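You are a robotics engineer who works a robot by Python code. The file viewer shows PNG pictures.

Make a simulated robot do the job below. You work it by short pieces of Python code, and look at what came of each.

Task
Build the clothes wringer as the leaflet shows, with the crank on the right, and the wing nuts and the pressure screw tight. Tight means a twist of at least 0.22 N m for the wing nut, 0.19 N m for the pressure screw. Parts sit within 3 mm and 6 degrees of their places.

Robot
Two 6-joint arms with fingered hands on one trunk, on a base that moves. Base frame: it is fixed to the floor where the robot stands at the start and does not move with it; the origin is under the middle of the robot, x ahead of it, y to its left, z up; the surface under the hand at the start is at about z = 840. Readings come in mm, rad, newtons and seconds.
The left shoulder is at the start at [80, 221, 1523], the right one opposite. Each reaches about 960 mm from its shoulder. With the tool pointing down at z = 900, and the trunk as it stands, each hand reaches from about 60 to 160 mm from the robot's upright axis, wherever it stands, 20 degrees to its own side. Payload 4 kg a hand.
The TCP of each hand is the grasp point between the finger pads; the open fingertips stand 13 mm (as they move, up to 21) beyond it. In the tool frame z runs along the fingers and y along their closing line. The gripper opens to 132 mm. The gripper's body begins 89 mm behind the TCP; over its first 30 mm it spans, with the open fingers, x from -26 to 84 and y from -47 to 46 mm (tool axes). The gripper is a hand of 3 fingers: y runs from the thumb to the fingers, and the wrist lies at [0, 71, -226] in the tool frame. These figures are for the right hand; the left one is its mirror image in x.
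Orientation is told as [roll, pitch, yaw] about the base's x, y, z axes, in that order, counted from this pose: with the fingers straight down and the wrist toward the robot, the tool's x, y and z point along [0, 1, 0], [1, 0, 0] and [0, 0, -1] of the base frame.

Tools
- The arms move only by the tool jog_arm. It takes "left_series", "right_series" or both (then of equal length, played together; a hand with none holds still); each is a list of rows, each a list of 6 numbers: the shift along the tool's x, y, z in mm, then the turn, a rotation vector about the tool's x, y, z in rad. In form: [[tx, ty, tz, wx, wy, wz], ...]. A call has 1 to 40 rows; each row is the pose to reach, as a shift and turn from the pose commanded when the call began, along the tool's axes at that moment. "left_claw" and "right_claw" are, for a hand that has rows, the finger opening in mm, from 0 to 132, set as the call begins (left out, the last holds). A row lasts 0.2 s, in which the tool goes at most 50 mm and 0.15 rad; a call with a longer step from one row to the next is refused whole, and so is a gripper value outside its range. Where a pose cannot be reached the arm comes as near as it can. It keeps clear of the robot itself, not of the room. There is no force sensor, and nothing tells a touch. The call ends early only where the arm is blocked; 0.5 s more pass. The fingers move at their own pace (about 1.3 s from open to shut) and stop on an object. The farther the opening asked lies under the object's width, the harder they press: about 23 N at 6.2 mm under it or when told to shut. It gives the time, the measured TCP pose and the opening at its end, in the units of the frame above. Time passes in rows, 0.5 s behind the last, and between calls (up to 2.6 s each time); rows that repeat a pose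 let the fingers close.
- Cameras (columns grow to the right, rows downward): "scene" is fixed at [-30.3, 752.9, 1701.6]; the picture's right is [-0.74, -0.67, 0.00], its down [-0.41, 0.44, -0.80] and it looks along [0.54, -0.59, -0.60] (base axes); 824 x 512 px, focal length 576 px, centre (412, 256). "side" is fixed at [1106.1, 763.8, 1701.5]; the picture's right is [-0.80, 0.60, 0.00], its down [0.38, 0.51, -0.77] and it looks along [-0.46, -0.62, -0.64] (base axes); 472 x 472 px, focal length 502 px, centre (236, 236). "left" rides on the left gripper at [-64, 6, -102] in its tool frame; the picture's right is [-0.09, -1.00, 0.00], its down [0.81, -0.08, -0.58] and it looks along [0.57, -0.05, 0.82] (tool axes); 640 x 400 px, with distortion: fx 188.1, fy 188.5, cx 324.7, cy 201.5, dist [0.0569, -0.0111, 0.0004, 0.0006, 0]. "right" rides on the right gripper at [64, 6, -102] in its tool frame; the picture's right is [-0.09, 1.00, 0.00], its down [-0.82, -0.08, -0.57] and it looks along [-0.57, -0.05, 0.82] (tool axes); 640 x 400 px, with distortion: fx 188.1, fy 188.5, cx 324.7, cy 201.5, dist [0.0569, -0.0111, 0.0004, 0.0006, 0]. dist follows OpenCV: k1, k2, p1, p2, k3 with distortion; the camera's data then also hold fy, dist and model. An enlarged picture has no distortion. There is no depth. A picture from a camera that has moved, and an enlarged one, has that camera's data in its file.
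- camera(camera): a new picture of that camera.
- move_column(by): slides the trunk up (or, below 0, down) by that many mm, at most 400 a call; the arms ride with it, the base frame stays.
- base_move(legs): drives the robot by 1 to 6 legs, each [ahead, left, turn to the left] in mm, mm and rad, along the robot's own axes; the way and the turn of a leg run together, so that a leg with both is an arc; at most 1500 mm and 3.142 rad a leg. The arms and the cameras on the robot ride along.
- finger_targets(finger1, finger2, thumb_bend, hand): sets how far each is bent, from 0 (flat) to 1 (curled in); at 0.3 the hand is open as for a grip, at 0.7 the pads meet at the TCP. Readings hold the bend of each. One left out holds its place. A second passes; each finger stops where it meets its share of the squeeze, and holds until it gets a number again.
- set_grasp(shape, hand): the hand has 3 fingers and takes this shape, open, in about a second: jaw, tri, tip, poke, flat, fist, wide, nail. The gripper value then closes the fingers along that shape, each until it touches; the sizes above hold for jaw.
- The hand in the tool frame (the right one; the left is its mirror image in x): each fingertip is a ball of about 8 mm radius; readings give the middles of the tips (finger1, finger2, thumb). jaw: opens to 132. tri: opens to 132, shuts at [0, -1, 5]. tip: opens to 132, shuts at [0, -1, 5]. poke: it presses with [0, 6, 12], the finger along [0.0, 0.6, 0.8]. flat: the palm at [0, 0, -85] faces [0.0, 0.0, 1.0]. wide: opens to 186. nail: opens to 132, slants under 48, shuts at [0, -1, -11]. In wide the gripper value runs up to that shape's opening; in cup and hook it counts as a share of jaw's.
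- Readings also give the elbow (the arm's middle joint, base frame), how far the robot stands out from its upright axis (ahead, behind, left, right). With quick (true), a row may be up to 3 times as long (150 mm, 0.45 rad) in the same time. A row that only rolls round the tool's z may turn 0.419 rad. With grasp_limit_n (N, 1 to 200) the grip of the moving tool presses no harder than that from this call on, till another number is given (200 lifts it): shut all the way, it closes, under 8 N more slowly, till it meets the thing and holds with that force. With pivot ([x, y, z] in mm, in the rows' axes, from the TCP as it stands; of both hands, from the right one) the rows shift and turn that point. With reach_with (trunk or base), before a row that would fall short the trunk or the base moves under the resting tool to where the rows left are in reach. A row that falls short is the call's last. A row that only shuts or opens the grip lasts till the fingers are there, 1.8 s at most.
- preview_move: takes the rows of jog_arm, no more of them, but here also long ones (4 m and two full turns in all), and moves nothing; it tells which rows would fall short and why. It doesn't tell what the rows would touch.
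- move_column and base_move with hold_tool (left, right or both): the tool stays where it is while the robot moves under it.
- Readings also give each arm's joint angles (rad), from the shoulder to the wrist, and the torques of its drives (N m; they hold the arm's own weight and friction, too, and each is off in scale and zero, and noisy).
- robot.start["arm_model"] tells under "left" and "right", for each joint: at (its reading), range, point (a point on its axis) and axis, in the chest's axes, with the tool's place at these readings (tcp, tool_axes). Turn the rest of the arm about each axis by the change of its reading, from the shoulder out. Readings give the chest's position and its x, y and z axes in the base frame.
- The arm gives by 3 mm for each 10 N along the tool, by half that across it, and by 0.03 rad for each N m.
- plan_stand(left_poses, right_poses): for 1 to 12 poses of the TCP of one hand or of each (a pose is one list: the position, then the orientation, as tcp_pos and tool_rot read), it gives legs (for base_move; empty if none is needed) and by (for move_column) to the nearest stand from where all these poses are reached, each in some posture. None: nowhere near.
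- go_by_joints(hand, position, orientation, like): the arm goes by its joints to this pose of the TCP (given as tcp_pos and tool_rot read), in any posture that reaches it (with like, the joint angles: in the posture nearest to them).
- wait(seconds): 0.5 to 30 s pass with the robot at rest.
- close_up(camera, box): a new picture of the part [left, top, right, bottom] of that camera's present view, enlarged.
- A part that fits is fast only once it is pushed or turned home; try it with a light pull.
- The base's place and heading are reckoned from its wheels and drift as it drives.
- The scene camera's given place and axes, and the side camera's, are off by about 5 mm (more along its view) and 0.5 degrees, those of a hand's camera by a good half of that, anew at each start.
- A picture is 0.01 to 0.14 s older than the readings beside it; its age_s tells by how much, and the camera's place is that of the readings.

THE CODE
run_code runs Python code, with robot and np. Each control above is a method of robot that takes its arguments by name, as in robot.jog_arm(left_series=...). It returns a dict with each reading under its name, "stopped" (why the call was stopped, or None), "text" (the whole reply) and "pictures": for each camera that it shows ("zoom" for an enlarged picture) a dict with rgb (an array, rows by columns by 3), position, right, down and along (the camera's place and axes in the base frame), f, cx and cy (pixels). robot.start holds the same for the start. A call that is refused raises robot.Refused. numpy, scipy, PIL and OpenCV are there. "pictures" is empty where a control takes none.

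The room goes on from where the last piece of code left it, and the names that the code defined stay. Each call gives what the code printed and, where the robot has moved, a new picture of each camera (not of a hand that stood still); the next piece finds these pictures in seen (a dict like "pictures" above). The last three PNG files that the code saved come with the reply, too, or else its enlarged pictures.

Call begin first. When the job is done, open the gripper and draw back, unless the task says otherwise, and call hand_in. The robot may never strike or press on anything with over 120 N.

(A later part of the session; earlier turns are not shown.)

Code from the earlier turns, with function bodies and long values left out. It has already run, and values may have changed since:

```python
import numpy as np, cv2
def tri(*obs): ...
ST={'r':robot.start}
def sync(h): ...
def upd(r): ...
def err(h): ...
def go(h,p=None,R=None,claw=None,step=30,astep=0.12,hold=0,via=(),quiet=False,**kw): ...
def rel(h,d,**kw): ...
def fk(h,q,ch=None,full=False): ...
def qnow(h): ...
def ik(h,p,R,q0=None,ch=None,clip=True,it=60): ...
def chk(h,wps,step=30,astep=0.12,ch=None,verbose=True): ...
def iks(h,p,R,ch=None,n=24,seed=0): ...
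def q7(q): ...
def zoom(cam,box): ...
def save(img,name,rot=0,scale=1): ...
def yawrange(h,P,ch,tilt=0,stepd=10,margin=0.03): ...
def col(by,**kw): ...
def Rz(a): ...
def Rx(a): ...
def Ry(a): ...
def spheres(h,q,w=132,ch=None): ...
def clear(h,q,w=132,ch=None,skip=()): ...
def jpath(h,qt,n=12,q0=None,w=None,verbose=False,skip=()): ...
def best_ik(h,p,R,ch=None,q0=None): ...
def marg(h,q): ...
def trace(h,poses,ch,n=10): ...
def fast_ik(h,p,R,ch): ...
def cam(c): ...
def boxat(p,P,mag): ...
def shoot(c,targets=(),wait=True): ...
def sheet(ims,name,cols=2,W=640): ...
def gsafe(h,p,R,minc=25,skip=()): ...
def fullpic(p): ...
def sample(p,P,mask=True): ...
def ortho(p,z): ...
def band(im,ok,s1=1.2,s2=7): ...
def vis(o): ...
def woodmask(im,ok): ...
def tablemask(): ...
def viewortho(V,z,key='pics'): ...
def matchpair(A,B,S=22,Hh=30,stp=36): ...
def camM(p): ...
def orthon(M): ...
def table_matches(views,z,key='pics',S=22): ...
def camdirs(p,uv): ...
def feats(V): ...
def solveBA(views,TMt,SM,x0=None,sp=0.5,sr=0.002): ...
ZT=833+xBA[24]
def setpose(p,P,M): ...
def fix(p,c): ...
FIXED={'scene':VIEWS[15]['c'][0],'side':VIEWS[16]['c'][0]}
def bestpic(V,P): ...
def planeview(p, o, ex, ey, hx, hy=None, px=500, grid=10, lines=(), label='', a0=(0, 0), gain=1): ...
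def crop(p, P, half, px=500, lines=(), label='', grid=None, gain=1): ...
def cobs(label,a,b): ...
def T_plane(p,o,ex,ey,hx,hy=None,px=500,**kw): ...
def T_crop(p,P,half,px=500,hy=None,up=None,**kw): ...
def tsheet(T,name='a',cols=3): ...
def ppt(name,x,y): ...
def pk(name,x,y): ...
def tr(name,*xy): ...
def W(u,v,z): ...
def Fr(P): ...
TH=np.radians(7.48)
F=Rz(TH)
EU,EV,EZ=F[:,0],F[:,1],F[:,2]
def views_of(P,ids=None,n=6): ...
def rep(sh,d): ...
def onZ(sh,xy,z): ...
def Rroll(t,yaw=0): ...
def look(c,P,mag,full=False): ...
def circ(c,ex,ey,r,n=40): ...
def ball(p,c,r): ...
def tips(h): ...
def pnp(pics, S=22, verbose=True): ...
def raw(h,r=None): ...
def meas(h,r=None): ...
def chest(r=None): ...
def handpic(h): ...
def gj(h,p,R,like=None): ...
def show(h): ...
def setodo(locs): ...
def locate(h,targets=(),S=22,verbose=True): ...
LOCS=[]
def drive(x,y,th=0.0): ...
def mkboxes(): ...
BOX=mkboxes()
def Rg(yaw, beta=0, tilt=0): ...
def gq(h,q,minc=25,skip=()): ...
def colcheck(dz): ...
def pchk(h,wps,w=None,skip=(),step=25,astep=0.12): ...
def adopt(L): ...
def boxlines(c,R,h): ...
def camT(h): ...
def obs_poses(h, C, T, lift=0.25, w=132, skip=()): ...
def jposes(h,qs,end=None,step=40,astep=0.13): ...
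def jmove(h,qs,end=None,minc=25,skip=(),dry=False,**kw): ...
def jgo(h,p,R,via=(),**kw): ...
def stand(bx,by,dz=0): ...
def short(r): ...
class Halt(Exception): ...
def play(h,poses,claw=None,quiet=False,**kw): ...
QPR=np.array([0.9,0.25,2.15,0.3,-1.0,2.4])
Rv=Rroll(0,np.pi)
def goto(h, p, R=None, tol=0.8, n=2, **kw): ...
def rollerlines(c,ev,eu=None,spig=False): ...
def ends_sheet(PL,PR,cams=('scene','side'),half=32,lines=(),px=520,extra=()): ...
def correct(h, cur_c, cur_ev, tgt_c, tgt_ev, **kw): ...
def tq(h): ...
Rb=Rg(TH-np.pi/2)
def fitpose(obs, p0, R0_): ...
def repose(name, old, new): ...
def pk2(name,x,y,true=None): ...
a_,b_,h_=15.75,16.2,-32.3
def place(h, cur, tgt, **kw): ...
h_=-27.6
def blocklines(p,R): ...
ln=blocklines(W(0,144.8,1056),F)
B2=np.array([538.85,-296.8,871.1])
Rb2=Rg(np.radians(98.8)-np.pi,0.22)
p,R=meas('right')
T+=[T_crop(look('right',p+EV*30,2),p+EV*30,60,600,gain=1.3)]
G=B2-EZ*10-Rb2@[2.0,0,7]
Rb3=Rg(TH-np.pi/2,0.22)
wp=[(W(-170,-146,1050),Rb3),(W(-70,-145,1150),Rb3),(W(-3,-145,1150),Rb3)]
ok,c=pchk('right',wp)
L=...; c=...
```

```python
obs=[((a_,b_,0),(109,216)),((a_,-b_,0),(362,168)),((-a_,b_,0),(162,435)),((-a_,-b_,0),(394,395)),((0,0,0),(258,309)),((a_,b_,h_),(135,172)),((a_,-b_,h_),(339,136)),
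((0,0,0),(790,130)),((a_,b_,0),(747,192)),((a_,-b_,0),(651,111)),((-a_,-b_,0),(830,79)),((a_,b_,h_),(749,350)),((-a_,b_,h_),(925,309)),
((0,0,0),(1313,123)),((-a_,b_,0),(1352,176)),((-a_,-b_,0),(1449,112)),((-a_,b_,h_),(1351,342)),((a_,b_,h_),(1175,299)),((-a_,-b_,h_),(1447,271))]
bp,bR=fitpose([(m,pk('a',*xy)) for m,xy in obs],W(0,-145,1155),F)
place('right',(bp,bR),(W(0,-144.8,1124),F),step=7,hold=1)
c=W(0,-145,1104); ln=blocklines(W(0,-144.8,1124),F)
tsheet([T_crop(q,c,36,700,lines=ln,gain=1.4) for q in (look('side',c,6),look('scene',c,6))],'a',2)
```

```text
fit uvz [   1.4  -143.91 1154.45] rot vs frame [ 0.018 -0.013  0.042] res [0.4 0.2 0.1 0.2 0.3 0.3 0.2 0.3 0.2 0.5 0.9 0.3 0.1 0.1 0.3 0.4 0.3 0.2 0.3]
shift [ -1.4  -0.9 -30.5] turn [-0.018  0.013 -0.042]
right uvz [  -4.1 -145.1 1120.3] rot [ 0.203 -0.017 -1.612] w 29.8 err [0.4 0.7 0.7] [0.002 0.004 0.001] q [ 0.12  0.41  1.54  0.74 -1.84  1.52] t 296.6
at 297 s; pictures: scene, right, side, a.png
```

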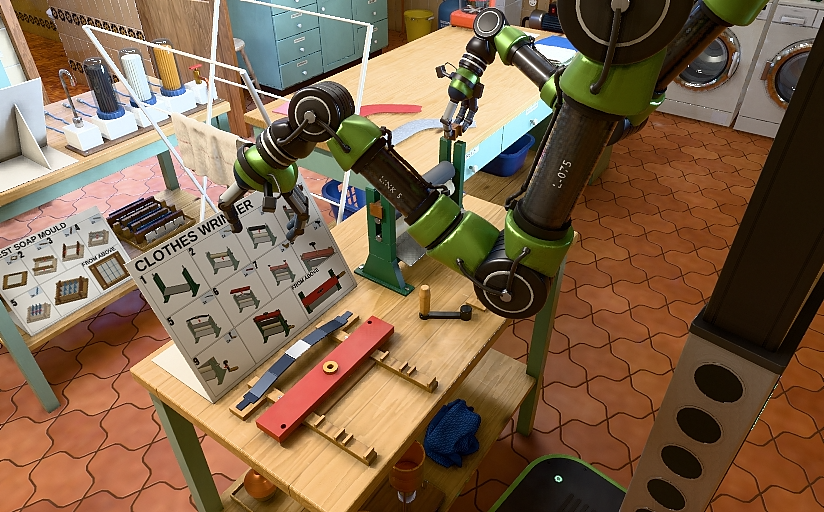

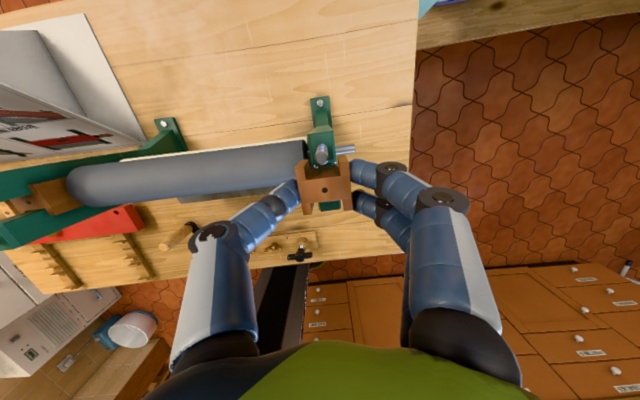

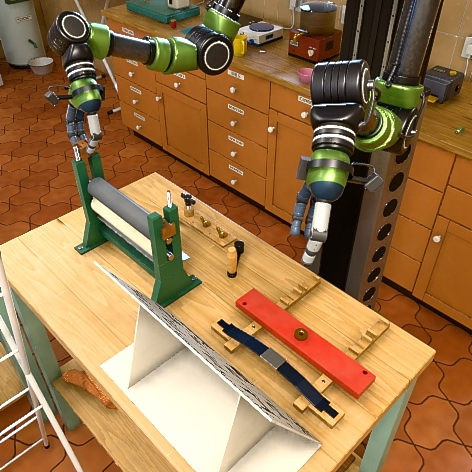

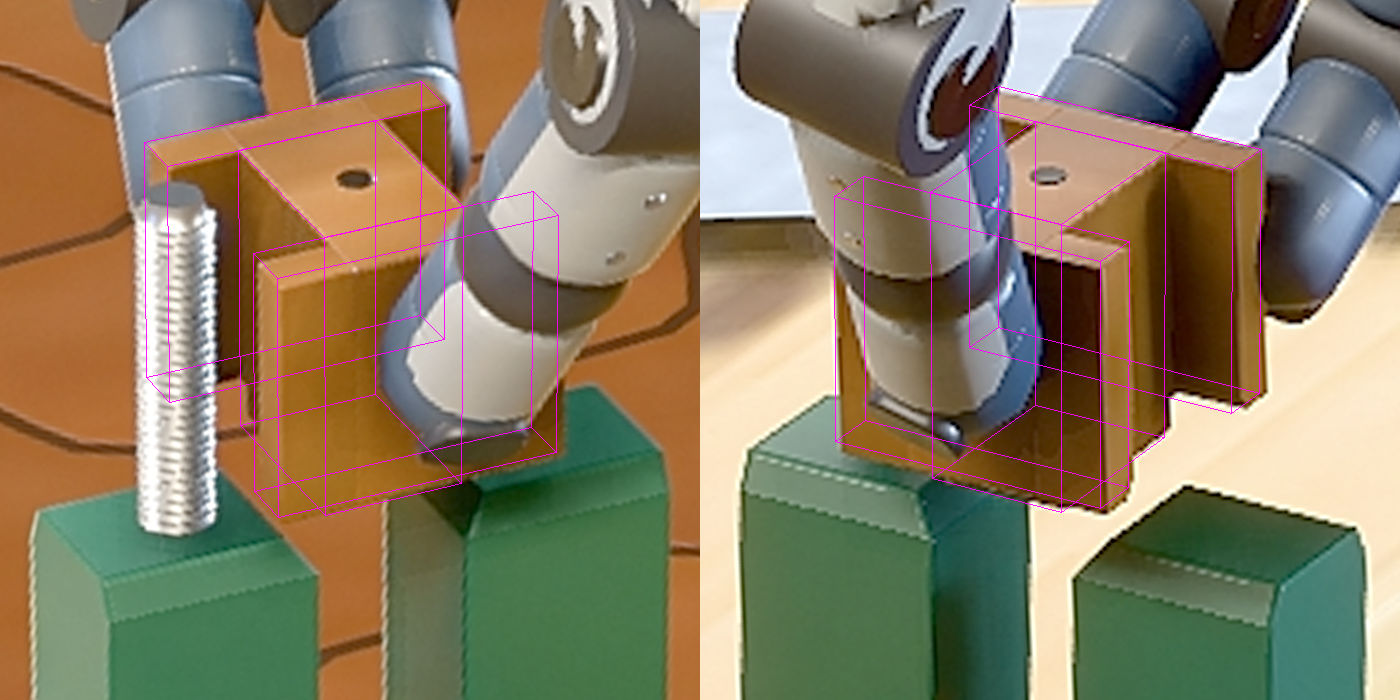

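```python
rel('right',EU*0.5-EZ*2,step=3)
zc=1122
for dz in (-6,-6,-10,-20,-12,-5):
    rel('right',EZ*dz,step=(3 if dz>-10 else 5) if dz<-5 else 2); zc+=dz; print('   ',zc,tq('right'),ST['r']['right_fingertips'])
    if abs(err('right')[0][2])>3.5: raise Halt()
go('right',claw=42,hold=3)
rel('right',EZ*95,step=14)
c=W(0,-145,1045); ln=blocklines(W(0,-144.8,1056),F)
L=locate('right',[(W(-60,-100,ZT),2),(c,5)])
tsheet([T_crop(q,c,42,530,lines=ln,gain=1.4) for q in (L['pics'][2],look('side',c,6),look('scene',c,6))],'a',3)
```

```text
right uvz [  -3.5 -144.6 1118.4] rot [ 0.203 -0.017 -1.612] w 29.9 err [0.5 1.1 0.8] [0.002 0.004 0.001] q [ 0.12  0.41  1.54  0.74 -1.84  1.52] t 297.1
right uvz [  -3.6 -145.6 1112. ] rot [ 0.203 -0.017 -1.612] w 29.9 err [0.4 0.2 0.4] [0.002 0.004 0.001] q [ 0.12  0.41  1.52  0.73 -1.82  1.51] t 297.8
    1116 [-0.58 15.85  7.54  0.72  0.17  0.05] [[12.4, 22.7, 5.6], [-11.6, 23.0, 3.9], [-0.2, -23.2, 4.2]]
right uvz [  -5.2 -144.9 1105.7] rot [ 0.203 -0.017 -1.612] w 29.9 err [-1.2  0.8  0.1] [0.002 0.004 0.001] q [ 0.12  0.4   1.51  0.73 -1.81  1.5 ] t 298.5
    1110 [ 0.02 14.94  7.52  0.77  0.17  0.09] [[12.4, 22.7, 5.6], [-11.6, 23.0, 3.9], [0.0, -22.0, 3.5]]
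right uvz [  -3.7 -145.9 1094.5] rot [ 0.203 -0.017 -1.612] w 29.9 err [ 0.3 -0.1 -1.1] [0.002 0.004 0.001] q [ 0.12  0.4   1.49  0.73 -1.79  1.48] t 299.4
    1100 [ 0.2  15.71  7.6   0.88  0.1   0.01] [[12.4, 22.7, 5.6], [-11.6, 23.0, 3.9], [-0.1, -22.5, 4.5]]
right uvz [  -4.4 -144.5 1075.7] rot [ 0.204 -0.02  -1.614] w 30.1 err [-0.4  1.3  0.1] [-0.001  0.003 -0.001] q [ 0.12  0.39  1.45  0.72 -1.75  1.44] t 300.5
    1080 [-0.1  15.16  7.21  0.82 -0.04  0.16] [[12.4, 22.7, 5.6], [-11.6, 23.0, 3.9], [-0.5, -22.4, 4.4]]
right uvz [  -3.3 -145.3 1063.9] rot [ 0.204 -0.018 -1.613] w 30.1 err [0.7 0.5 0.3] [ 0.001  0.003 -0.   ] q [ 0.12  0.38  1.42  0.72 -1.72  1.42] t 301.6
    1068 [-0.18 14.48  7.36  0.81 -0.15  0.05] [[12.4, 22.7, 5.6], [-11.6, 23.0, 3.9], [-0.5, -22.4, 4.4]]
right uvz [  -3.3 -145.3 1058.3] rot [ 0.205 -0.019 -1.612] w 30.1 err [ 0.7  0.5 -0.3] [-0.     0.002  0.001] q [ 0.12  0.38  1.41  0.71 -1.71  1.41] t 302.5
    1063 [-0.28 14.78  7.03  0.85 -0.16  0.13] [[12.4, 22.7, 5.6], [-11.6, 23.0, 3.9], [-0.5, -22.4, 4.4]]
right uvz [  -3.4 -145.  1058.1] rot [ 0.207 -0.019 -1.612] w 42.1 err [ 0.6  0.7 -0.5] [-0.    -0.     0.001] q [ 0.12  0.38  1.41  0.71 -1.71  1.41] t 304.2
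right uvz [  -3.6 -145.2 1152.7] rot [ 0.206 -0.021 -1.614] w 42.1 err [ 0.4  0.6 -0.9] [-0.002  0.001 -0.001] q [ 0.12  0.44  1.59  0.75 -1.9   1.58] t 306.1
pnp n 250 med 0.05 sd [0.19 0.21 0.06 0.14 0.12 0.03]
right true-believed TCP [-0.57 -0.9  -0.88] rot [-0.001 -0.001  0.   ]
at 307 s; pictures: scene, right, side, a.png
```

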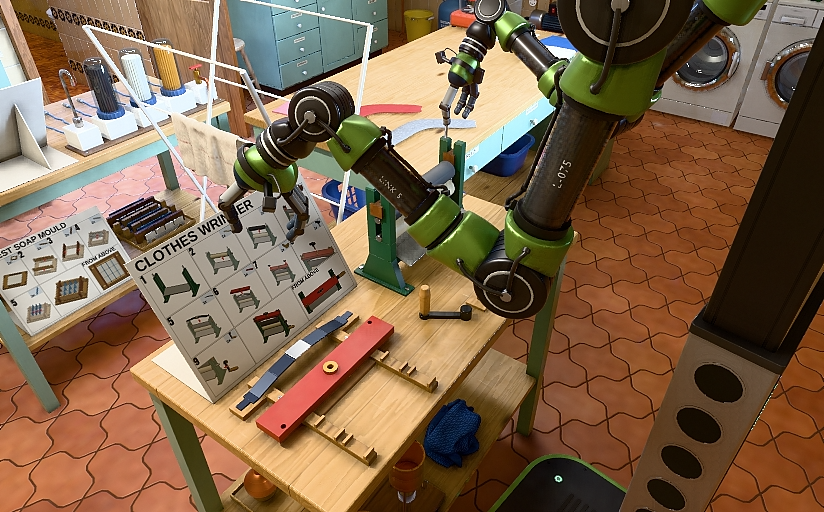

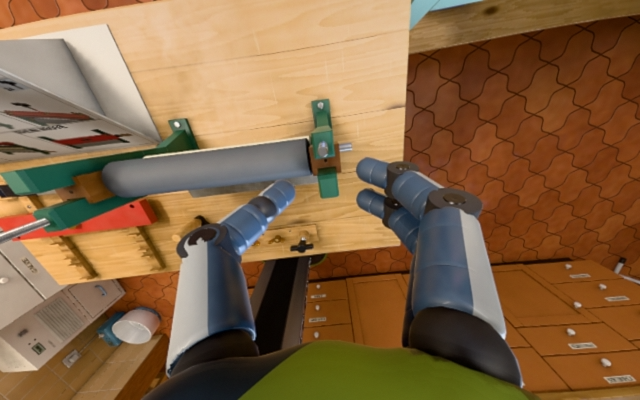

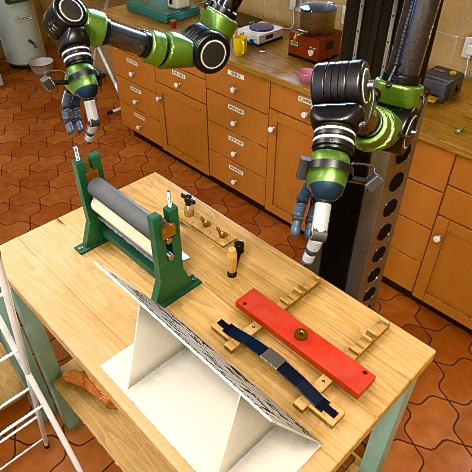

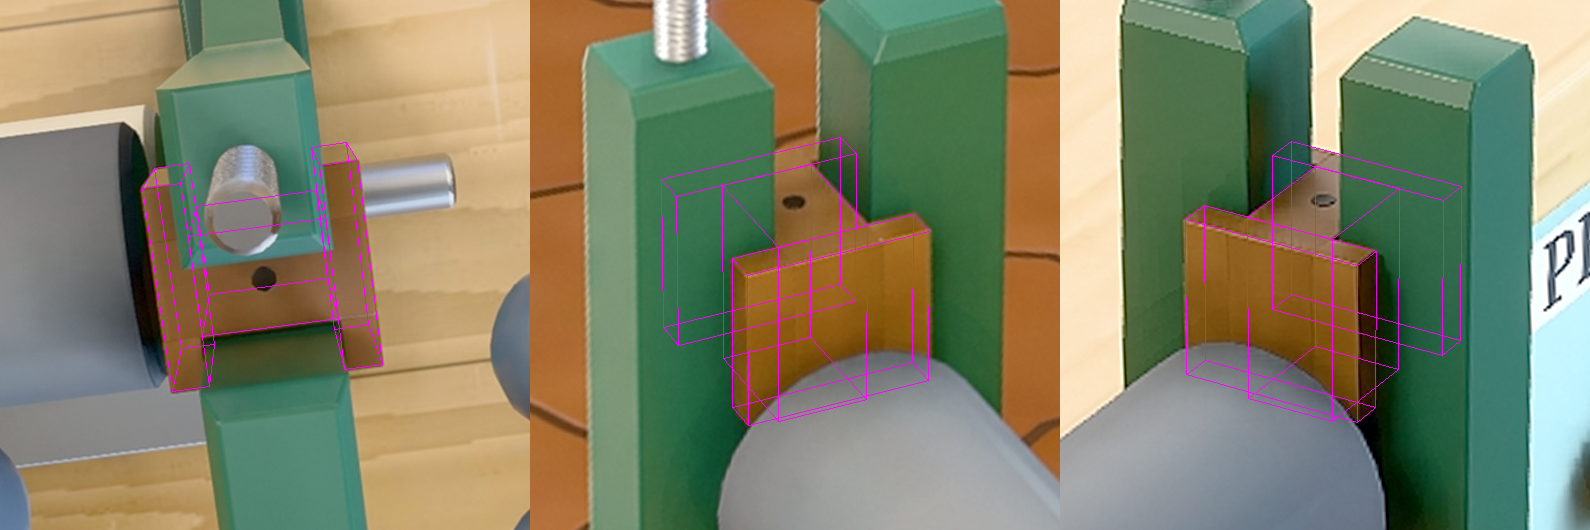

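```python
T=[]
for P in (W(28,612,ZT+2),W(28,205,ZT+2),W(120,620,1090),W(120,200,1090)):
    vs=views_of(P,ids=(0,1,2,3,4,5,12,13,15,16),n=3)
    for i,p in vs: T.append(T_crop(p,P,45,380,label=f'{i}',gain=1.3))
tsheet(T,'b',4)
wp=[(W(-60,-220,1170),Rg(TH-1.8,0.22))]
print(pchk('right',wp)); go('right',*wp[0],step=30)
jmove('right',[QPR])
jgo('left',W(-106,167,1165),Rv)
drive(35,170)
goto('left',W(-60,444,1000),Rv,step=30,claw=46)
L=locate('left',[(W(-130,60,ZT),3)])
if L: setodo([L])
```

```text
pchk right ik 0.0 margin 0.06 clear (31, 'finger', 'studR') q [ 0.29  0.36  1.77  0.79 -1.94  1.66]
(np.True_, 31)
right uvz [ -58.5 -219.9 1171.2] rot [ 0.22  -0.002 -1.798] w 42.1 err [1.5 0.1 1.2] [-0.002  0.     0.002] q [ 0.29  0.35  1.78  0.79 -1.95  1.66] t 307.9
jmove clear (105, 'finger', 'studR')
right uvz [-247.3 -592.6 1344.2] rot [0.654 0.595 2.849] w 42.1 err [1.9 0.5 0.7] [ 0.001 -0.002  0.002] q [ 0.91  0.25  2.15  0.31 -1.    2.4 ] t 311.9
target q [-0.39  0.11  2.12 -0.33 -1.6  -2.73]
jmove clear (46, 'finger', 'studL')
left uvz [-106.   168.1 1164.6] rot [-0.004 -0.001  3.142] w 67.0 err [-0.   1.1 -0.4] [ 0.004  0.001 -0.   ] q [-0.4   0.1   2.13 -0.34 -1.61 -2.72] t 314.3
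base [33.2, 166.9, -0.028] None
left uvz [-59.5 445.3 999.2] rot [ 0.004 -0.006 -3.141] w 45.9 err [ 0.5  1.3 -0.8] [-0.004  0.006  0.001] q [-0.16  0.21  1.49 -0.22 -1.04 -2.79] t 320.5
pnp n 157 med 0.04 sd [0.12 0.1  0.15 0.06 0.05 0.05]
left true-believed TCP [ 0.33  4.03 -0.18] rot [-0.     0.     0.002]
ODO 0.0147 [5.09 0.6  0.  ] resid [array([ 0. ,  0. , -0.2])]
at 321 s; pictures: scene, right, left, side, b.png
```

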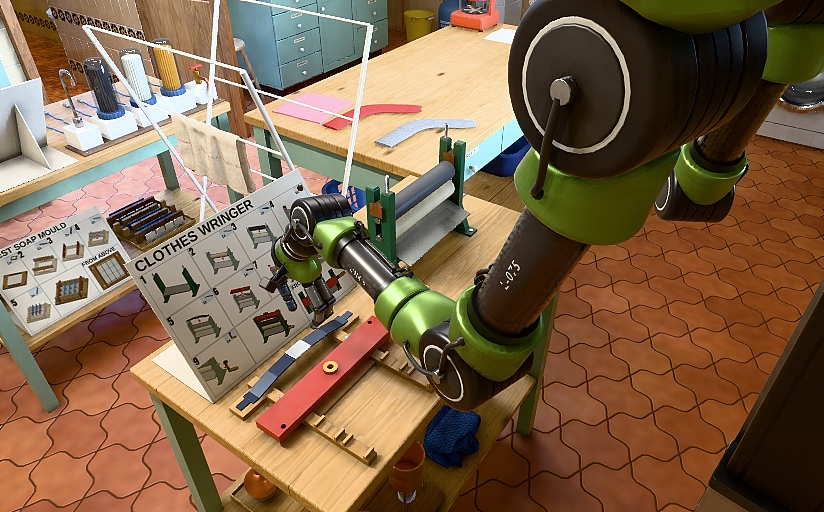

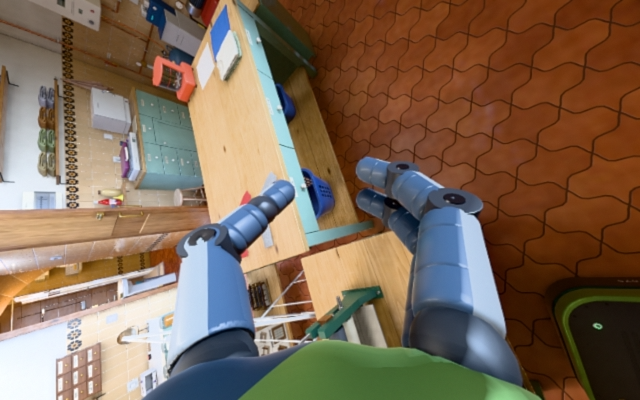

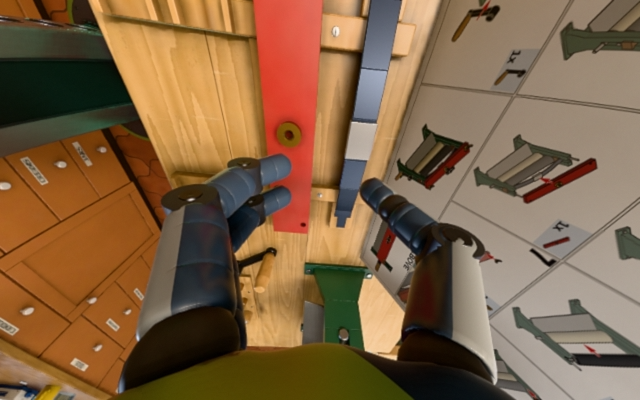

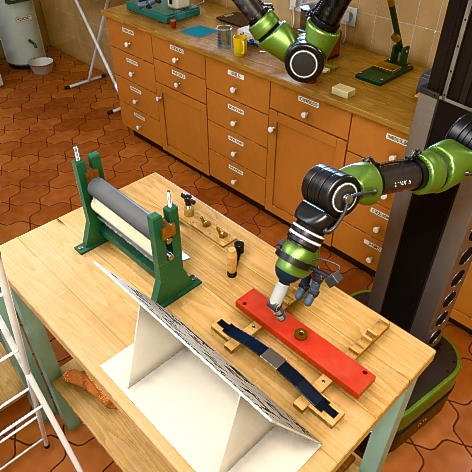

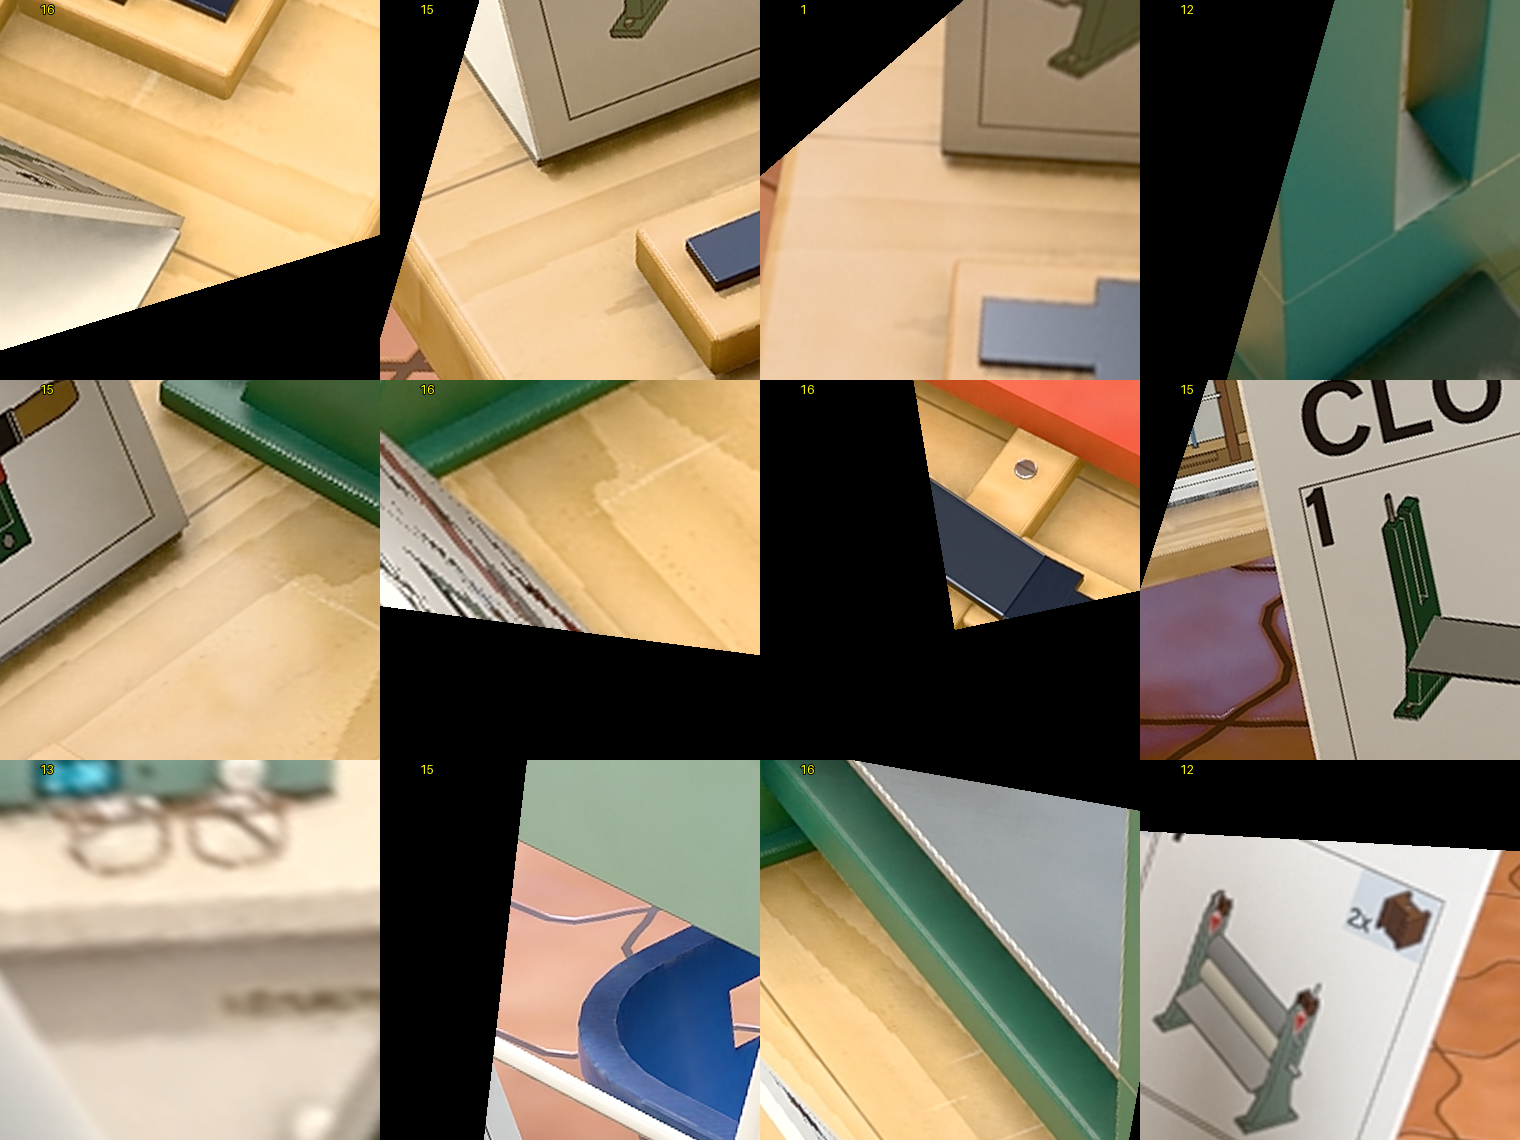

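```python
A,e=tr('b',(184,217),(538,161),(943,155)); print('leaflet bottom left',Fr(A),e)
B,e=tri((FIXED['scene'],297.5,168.5),(FIXED['side'],94.5,262.5)); print('top right',Fr(B),e)
a,b=Fr(A),Fr(B); sl=(b[0]-a[0])/(b[2]-a[2]); print('slope',sl,'u at 915',a[0]+sl*(915-a[2]),'u at 990',a[0]+sl*(990-a[2]))
BOX['leaflet']=(W((a[0]+b[0])/2+2,(a[1]+b[1])/2,(a[2]+b[2])/2),F@Ry(np.arctan(sl)),np.array([2,(a[1]-b[1])/2,np.hypot(b[0]-a[0],b[2]-a[2])/2]))
SP=W(-17.8,444.2,875.4)
print(pchk('left',[(SP+EZ*40,Rv),(SP,Rv)],skip=('parts','table')))
sync('left'); goto('left',SP+EZ*35-EU*1.5,Rv,step=15,claw=42)
p,R=meas('left'); zl=look('left',SP,3); zs=look('scene',SP,6); zd=look('side',SP,5)
ln=boxlines(SP-EZ*4.5,F,[14.75,21.5,4.5])
tsheet([T_crop(q,SP+EZ*20,62,530,lines=ln+[ball(q,t,8) for t in tips('left')]) for q in (zl,zs,zd)],'a',3)
```

```text
leaflet bottom left [ 36.81  614.918 843.537] [0.3, 1.0, 0.8]
top right [ 187.261  195.869 1101.959] [0.6, 0.6]
slope 0.5821918020577204 u at 915 78.41503423136206 u at 990 122.07941938569108
pchk left ik 0.0 margin 0.23 clear (25, 'finger', 'leaflet') q [-0.14  0.46  0.73 -0.35 -0.54 -2.62]
(np.True_, 25)
left uvz [-19.5 444.7 910.2] rot [ 0.     0.004 -3.139] w 42.0 err [-0.2  0.5 -0.2] [ 0.    -0.004  0.003] q [-0.14  0.36  1.01 -0.29 -0.71 -2.7 ] t 324.1
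at 324 s; pictures: scene, left, side, a.png
```

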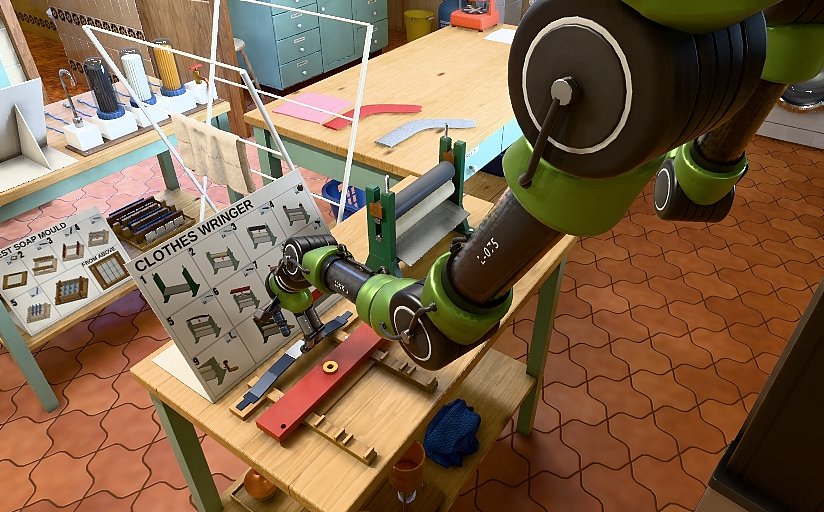

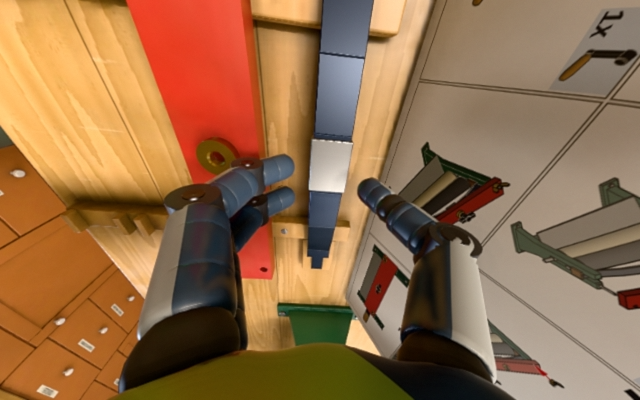

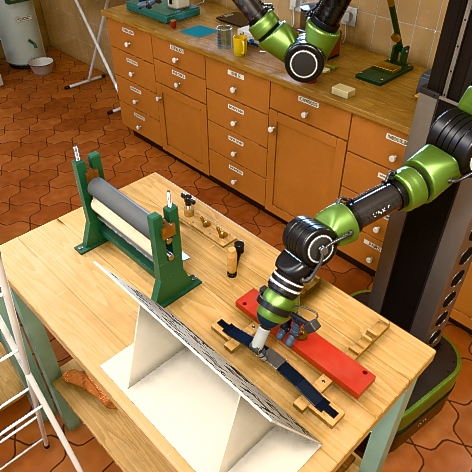

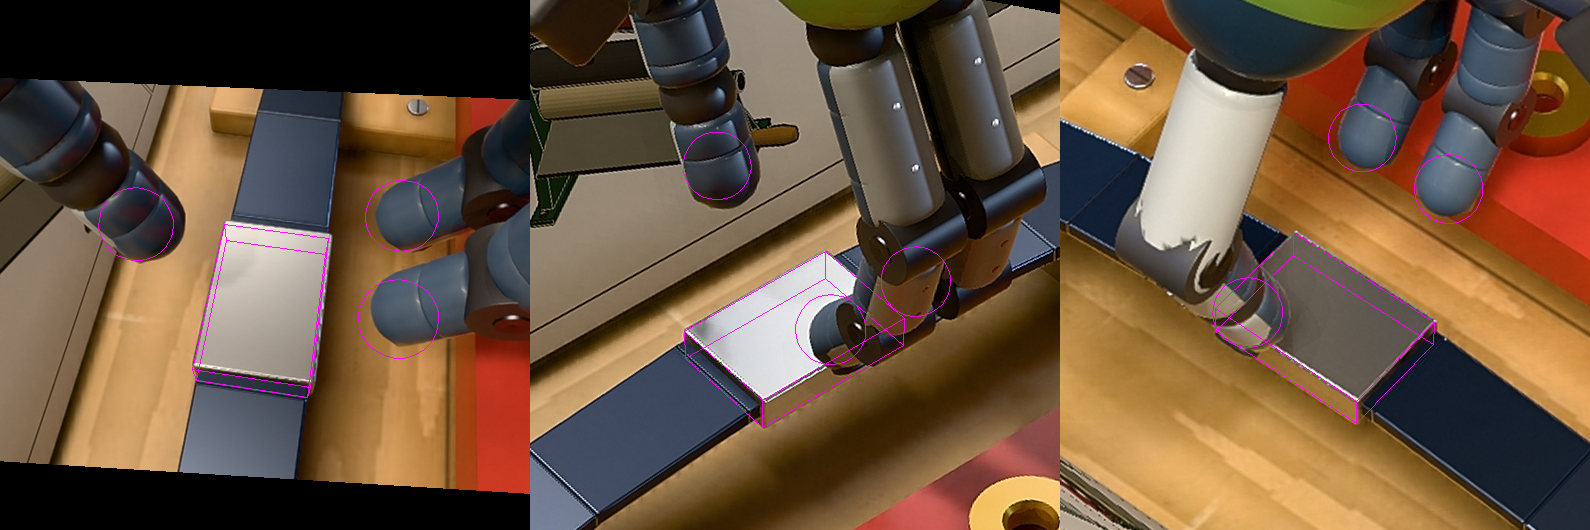

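```python
sync('left'); goto('left',W(-17.2,444.4,875.6),Rv,step=8,tol=0.7)
go('left',claw=0,hold=4,grasp_limit_n=16); print(ST['r']['left_fingertips'])
rel('left',EZ*25,step=5,hold=1); print(ST['r']['left_fingertips'])
p,R=meas('left'); zl=look('left',p,3); zs=look('scene',p,3); zd=look('side',p,3)
def springlines(c,R):
    out=boxlines(c+R@[0,0,-4.5],R,[14.75,21.5,4.5])
    for s in(1,-1): out+=[[c+R@[a,s*b,-19.3] for a,b in((13.7,143.-22),(13.7,133.4),(7.2,133.4),(7.2,157.4),(-7.2,157.4),(-7.2,133.4),(-13.7,133.4),(-13.7,121))]]
    return out
ln=springlines(p,F)
tsheet([T_crop(q,p,45 if q is zl else 160,530,lines=ln) for q in (zl,zs,zd)],'a',3)
```

```text
left uvz [-16.9 444.9 875.3] rot [-0.003 -0.001 -3.14 ] w 42.0 err [ 0.3  0.5 -0.3] [0.003 0.001 0.002] q [-0.14  0.44  0.78 -0.35 -0.57 -2.62] t 327.4
left uvz [-17.  444.9 874.8] rot [-0.003 -0.003 -3.14 ] w 28.1 err [ 0.2  0.5 -0.8] [0.003 0.003 0.002] q [-0.14  0.44  0.78 -0.35 -0.57 -2.62] t 329.4
[[-11.6, 20.6, 5.0], [11.9, 20.9, 5.2], [-0.1, -21.4, 3.3]]
left uvz [-16.6 443.9 900. ] rot [-0.005 -0.002 -3.14 ] w 27.9 err [ 0.6 -0.5 -0.6] [0.005 0.002 0.002] q [-0.15  0.39  0.93 -0.31 -0.67 -2.67] t 330.8
[[-11.6, 20.6, 5.0], [11.9, 20.9, 5.2], [-0.1, -21.4, 3.3]]
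at 331 s; pictures: scene, left, side, a.png
```

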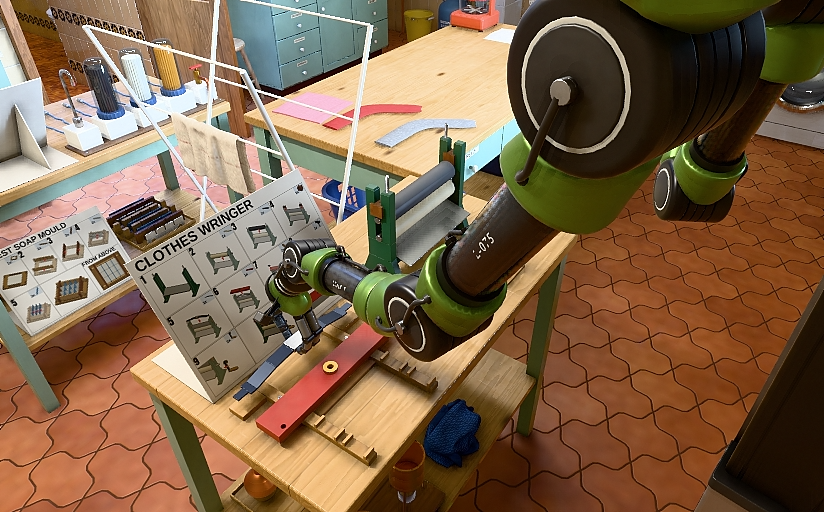

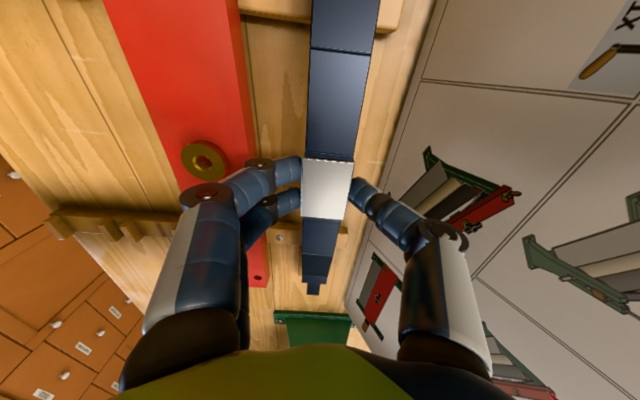

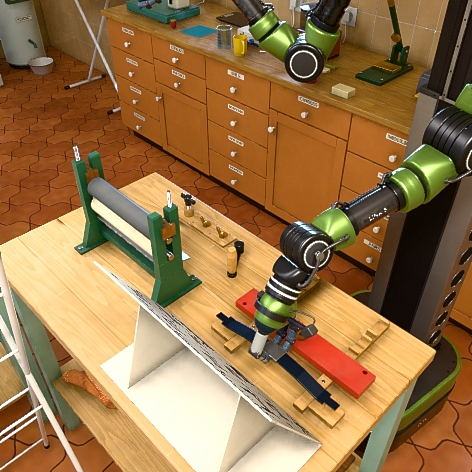

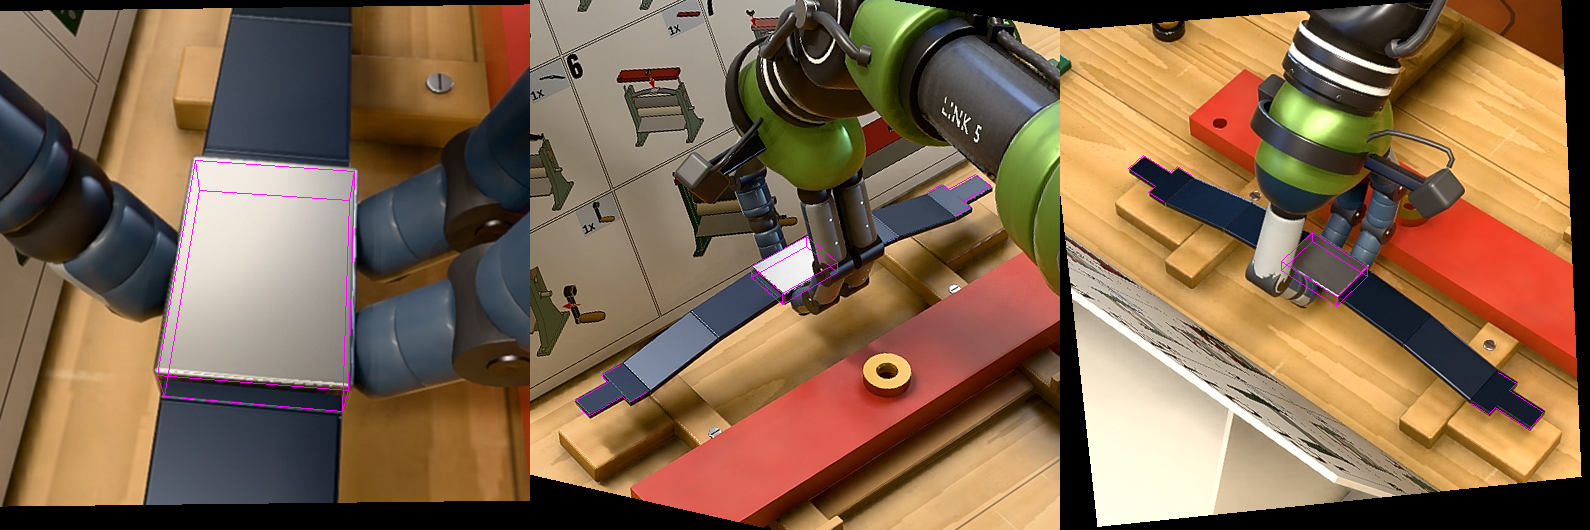

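```python
wp=[(W(-40,444,960),Rv),(W(-180,410,1170),Rv)]
ok,c=pchk('left',wp,skip=('parts',)); assert ok
go('left',*wp[1],via=wp[:1],step=18)
drive(140,-50); show('left'); print(ST['r']['left_fingertips'])
assert 24<ST['r']['left_width']<32
wp=[(W(-60,30,1170),Rv),(W(0,0,1162),Rv)]
ok,c=pchk('left',wp); assert ok
go('left',*wp[1],via=wp[:1],step=18)
L=locate('left',[(W(-60,-60,ZT),1.6)]); setodo([L]); sync('left')
goto('left',W(0,0,1156),Rv,step=10)
c=W(0,0,1156); ln=springlines(c,F)
T=ends_sheet(c+EV*143-EZ*19,c-EV*143-EZ*19,lines=ln,half=32,px=640)
```

```text
pchk left ik 0.0 margin 0.24 clear (60, 'finger', 'leaflet') q [-0.35  0.1   2.15 -0.31 -1.61 -2.76]
left uvz [-180.   407.7 1169.7] rot [-0.003  0.    -3.138] w 27.9 err [-0.  -2.3 -0.3] [0.003 0.    0.004] q [-0.37  0.1   2.15 -0.32 -1.62 -2.75] t 335.1
base [135.7, -50.6, -0.03] None
left uvz [-103.4  182.3 1171.4] rot [ 0.    -0.002 -3.135] w 28.8 err [0. 0. 0.] [0. 0. 0.] q [-0.37  0.1   2.16 -0.32 -1.62 -2.75] t 337.8
[[-11.6, 20.6, 5.0], [11.9, 20.9, 5.2], [0.0, -21.9, 3.3]]
pchk left ik 0.0 margin 0.28 clear (50, 'finger', 'studL') q [-0.56  0.55  1.45 -0.43 -1.44 -2.51]
left uvz [   0.8   -0.4 1161.3] rot [ 0.002 -0.002  3.139] w 28.3 err [ 0.8 -0.4 -0.7] [-0.002  0.002 -0.002] q [-0.56  0.54  1.47 -0.43 -1.45 -2.51] t 341.0
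pnp n 138 med 0.03 sd [0.36 0.3  0.08 0.2  0.22 0.06]
left true-believed TCP [-1.27  0.32 -1.22] rot [ 0.001 -0.002  0.003]
ODO 0.0172 [ 3.52 -0.94  0.  ] resid [array([ 0. ,  0. , -1.2])]
left uvz [  -0.9   -0.2 1156.5] rot [-0.001  0.    -3.141] w 28.3 err [-0.9 -0.2  0.5] [0.001 0.    0.   ] q [-0.56  0.53  1.46 -0.43 -1.44 -2.5 ] t 343.2
at 343 s; pictures: scene, right, left, side, a.png
```

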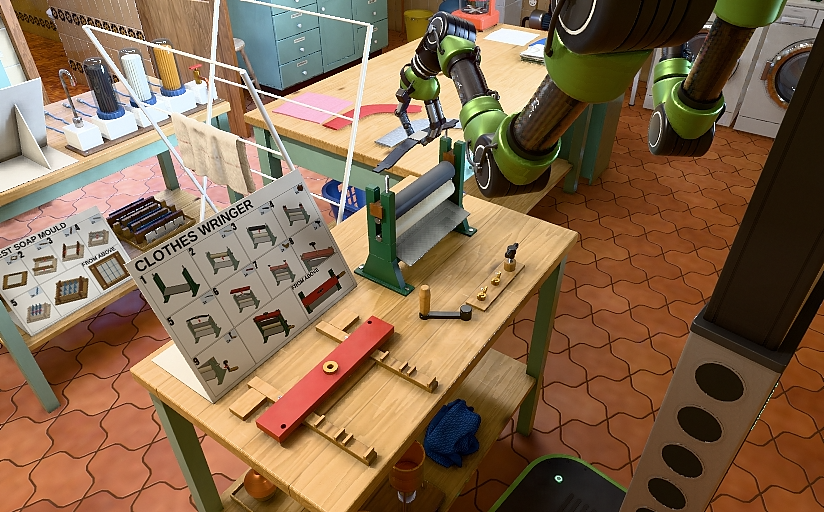

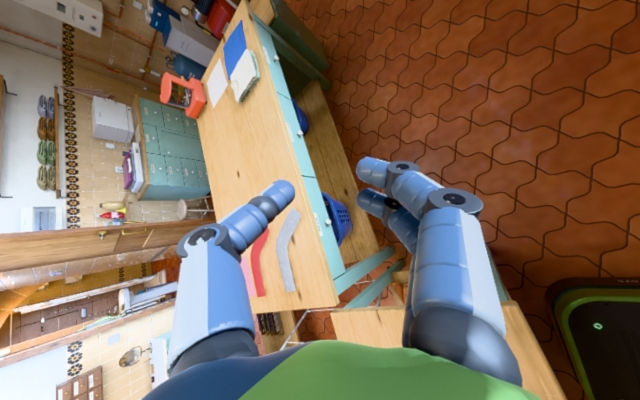

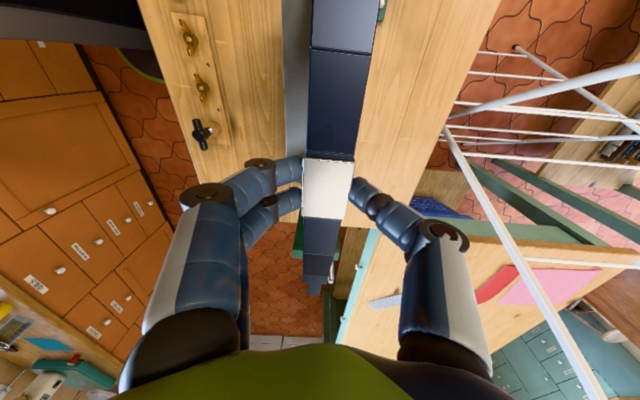

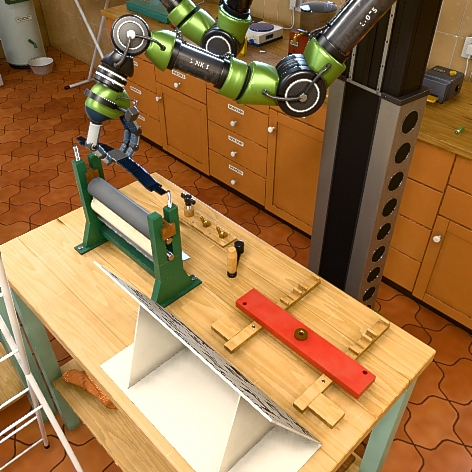

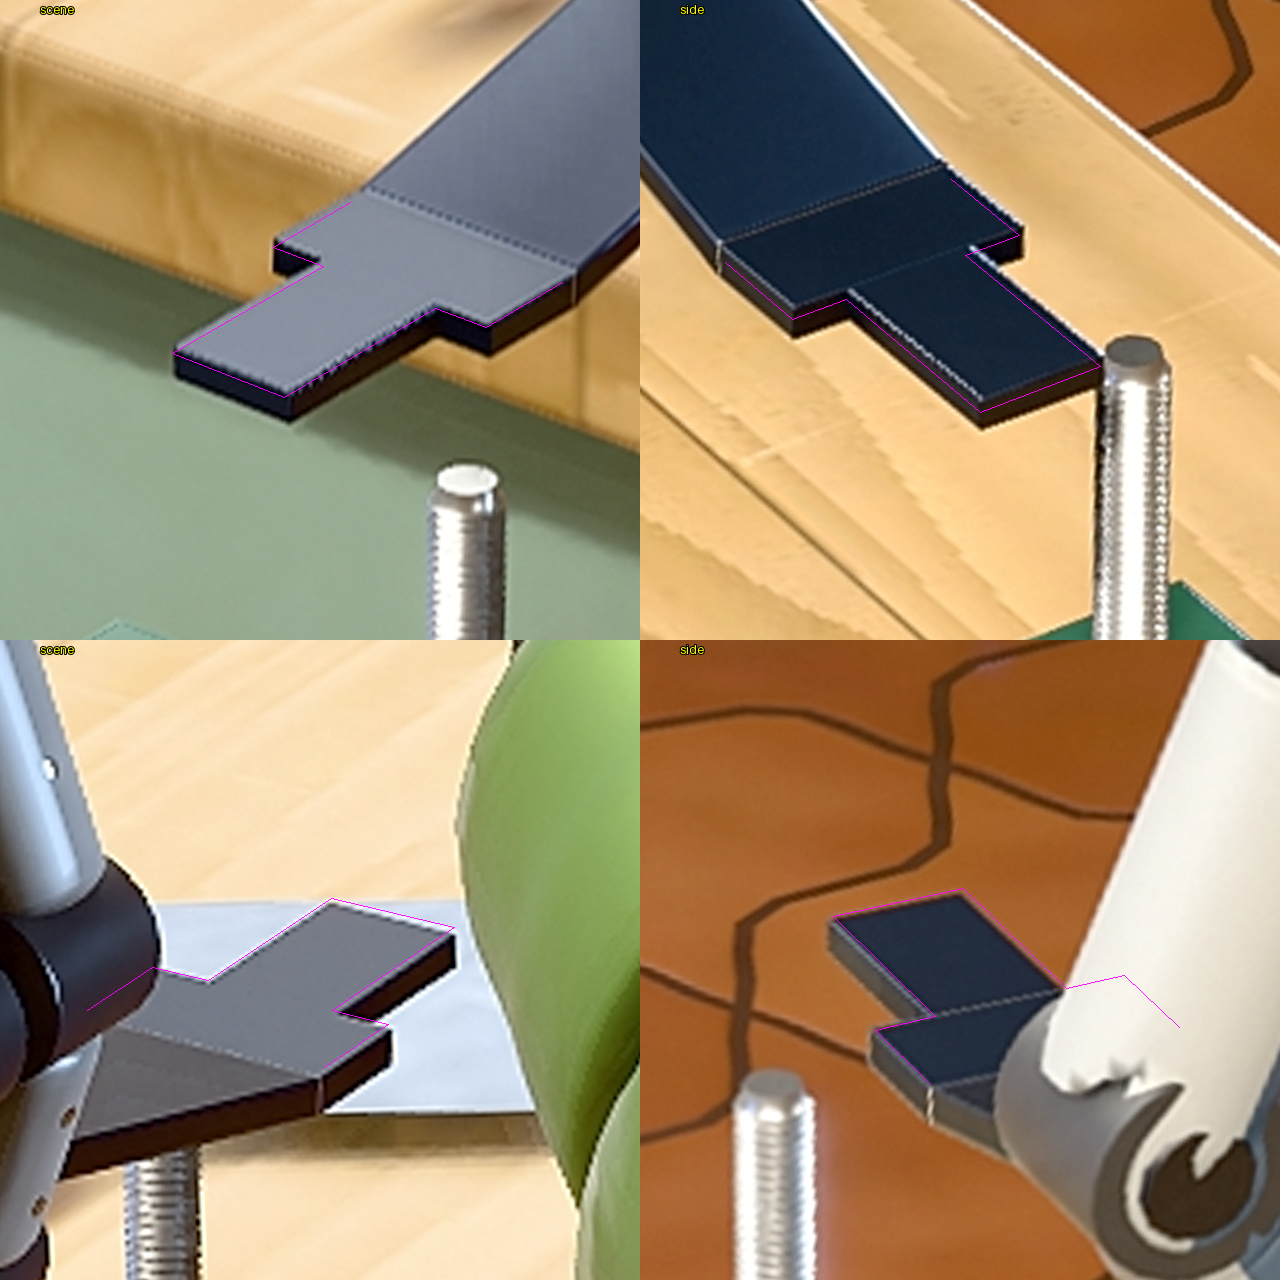

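```python
goto('left',W(-0.5,0,1114),Rv,step=8)
zc=1114
for dz in (-5,-6,-10,-9,-4,-2,-1.5):
    rel('left',EZ*dz,step=3 if dz<-4 else 2); zc+=dz; print('   ',zc,tq('left'),ST['r']['left_fingertips'])
    if abs(err('left')[0][2])>2.5: break
c=W(0,0,1078.4); ln=springlines(c,F)
T=ends_sheet(c+EV*143-EZ*19,c-EV*133-EZ*19,lines=ln,half=36,px=560)
```

```text
left uvz [   0.4   -0.5 1113.8] rot [ 0.001 -0.002 -3.141] w 28.3 err [ 0.9 -0.5 -0.2] [-0.001  0.002  0.   ] q [-0.56  0.5   1.39 -0.44 -1.34 -2.46] t 345.9
left uvz [   0.8   -0.6 1109. ] rot [ 0.003 -0.002 -3.14 ] w 28.3 err [ 1.3 -0.6  0. ] [-0.003  0.002  0.001] q [-0.56  0.5   1.37 -0.44 -1.32 -2.45] t 346.9
    1109 [-0.69 20.58 10.12  0.02  0.61  0.03] [[-11.6, 20.6, 5.0], [11.9, 20.9, 5.2], [0.0, -21.9, 3.3]]
left uvz [   2.     1.6 1103.8] rot [ 0.005 -0.001 -3.14 ] w 28.2 err [2.5 1.6 0.8] [-0.005  0.001  0.001] q [-0.56  0.5   1.37 -0.44 -1.31 -2.45] t 347.7
    1103 [-0.71 20.18  9.78 -0.08  0.62  0.04] [[-11.6, 20.6, 5.0], [11.9, 20.9, 5.2], [0.0, -21.9, 3.3]]
left uvz [  -1.1    0.5 1093.8] rot [ 0.005 -0.002 -3.14 ] w 28.0 err [-0.6  0.5  0.8] [-0.005  0.002  0.001] q [-0.56  0.49  1.34 -0.44 -1.29 -2.44] t 348.9
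    1093 [-0.93 20.61  9.77 -0.3   0.69  0.01] [[-11.6, 20.6, 5.0], [11.9, 20.9, 5.2], [0.0, -21.9, 3.3]]
left uvz [   0.2    0.8 1083.6] rot [ 0.005 -0.002 -3.14 ] w 28.0 err [ 0.7  0.8 -0.4] [-0.005  0.002  0.001] q [-0.56  0.49  1.32 -0.45 -1.26 -2.42] t 349.8
    1084 [-1.03 20.5   9.64 -0.19  0.69  0.03] [[-11.6, 20.6, 5.0], [11.9, 20.9, 5.2], [0.0, -21.9, 3.3]]
left uvz [  -0.1   -0.5 1079.2] rot [ 0.005 -0.001 -3.14 ] w 28.0 err [ 0.4 -0.5 -0.8] [-0.005  0.001  0.001] q [-0.56  0.49  1.31 -0.45 -1.26 -2.42] t 350.5
    1080 [-1.   20.    9.93 -0.06  0.58  0.03] [[-11.6, 20.6, 5.0], [11.9, 20.9, 5.2], [0.0, -21.9, 3.3]]
left uvz [   0.2    0.3 1080.2] rot [ 0.005 -0.001 -3.14 ] w 28.0 err [0.7 0.3 2.2] [-0.005  0.001  0.001] q [-0.56  0.48  1.31 -0.45 -1.25 -2.42] t 350.9
    1078 [-0.64 18.82  9.17  0.09  0.46  0.03] [[-11.6, 20.6, 5.0], [11.9, 20.9, 5.2], [0.0, -21.9, 3.3]]
left uvz [   0.5    0.1 1079.8] rot [ 0.005 -0.001 -3.14 ] w 28.3 err [1.  0.1 3.3] [-0.005  0.001  0.001] q [-0.56  0.49  1.3  -0.45 -1.25 -2.42] t 351.5
    1076.5 [-1.28 17.58  7.65  0.24  0.55  0.12] [[-11.6, 20.6, 5.0], [11.9, 20.9, 5.2], [0.0, -21.9, 3.3]]
at 351 s; pictures: scene, left, side, a.png
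```

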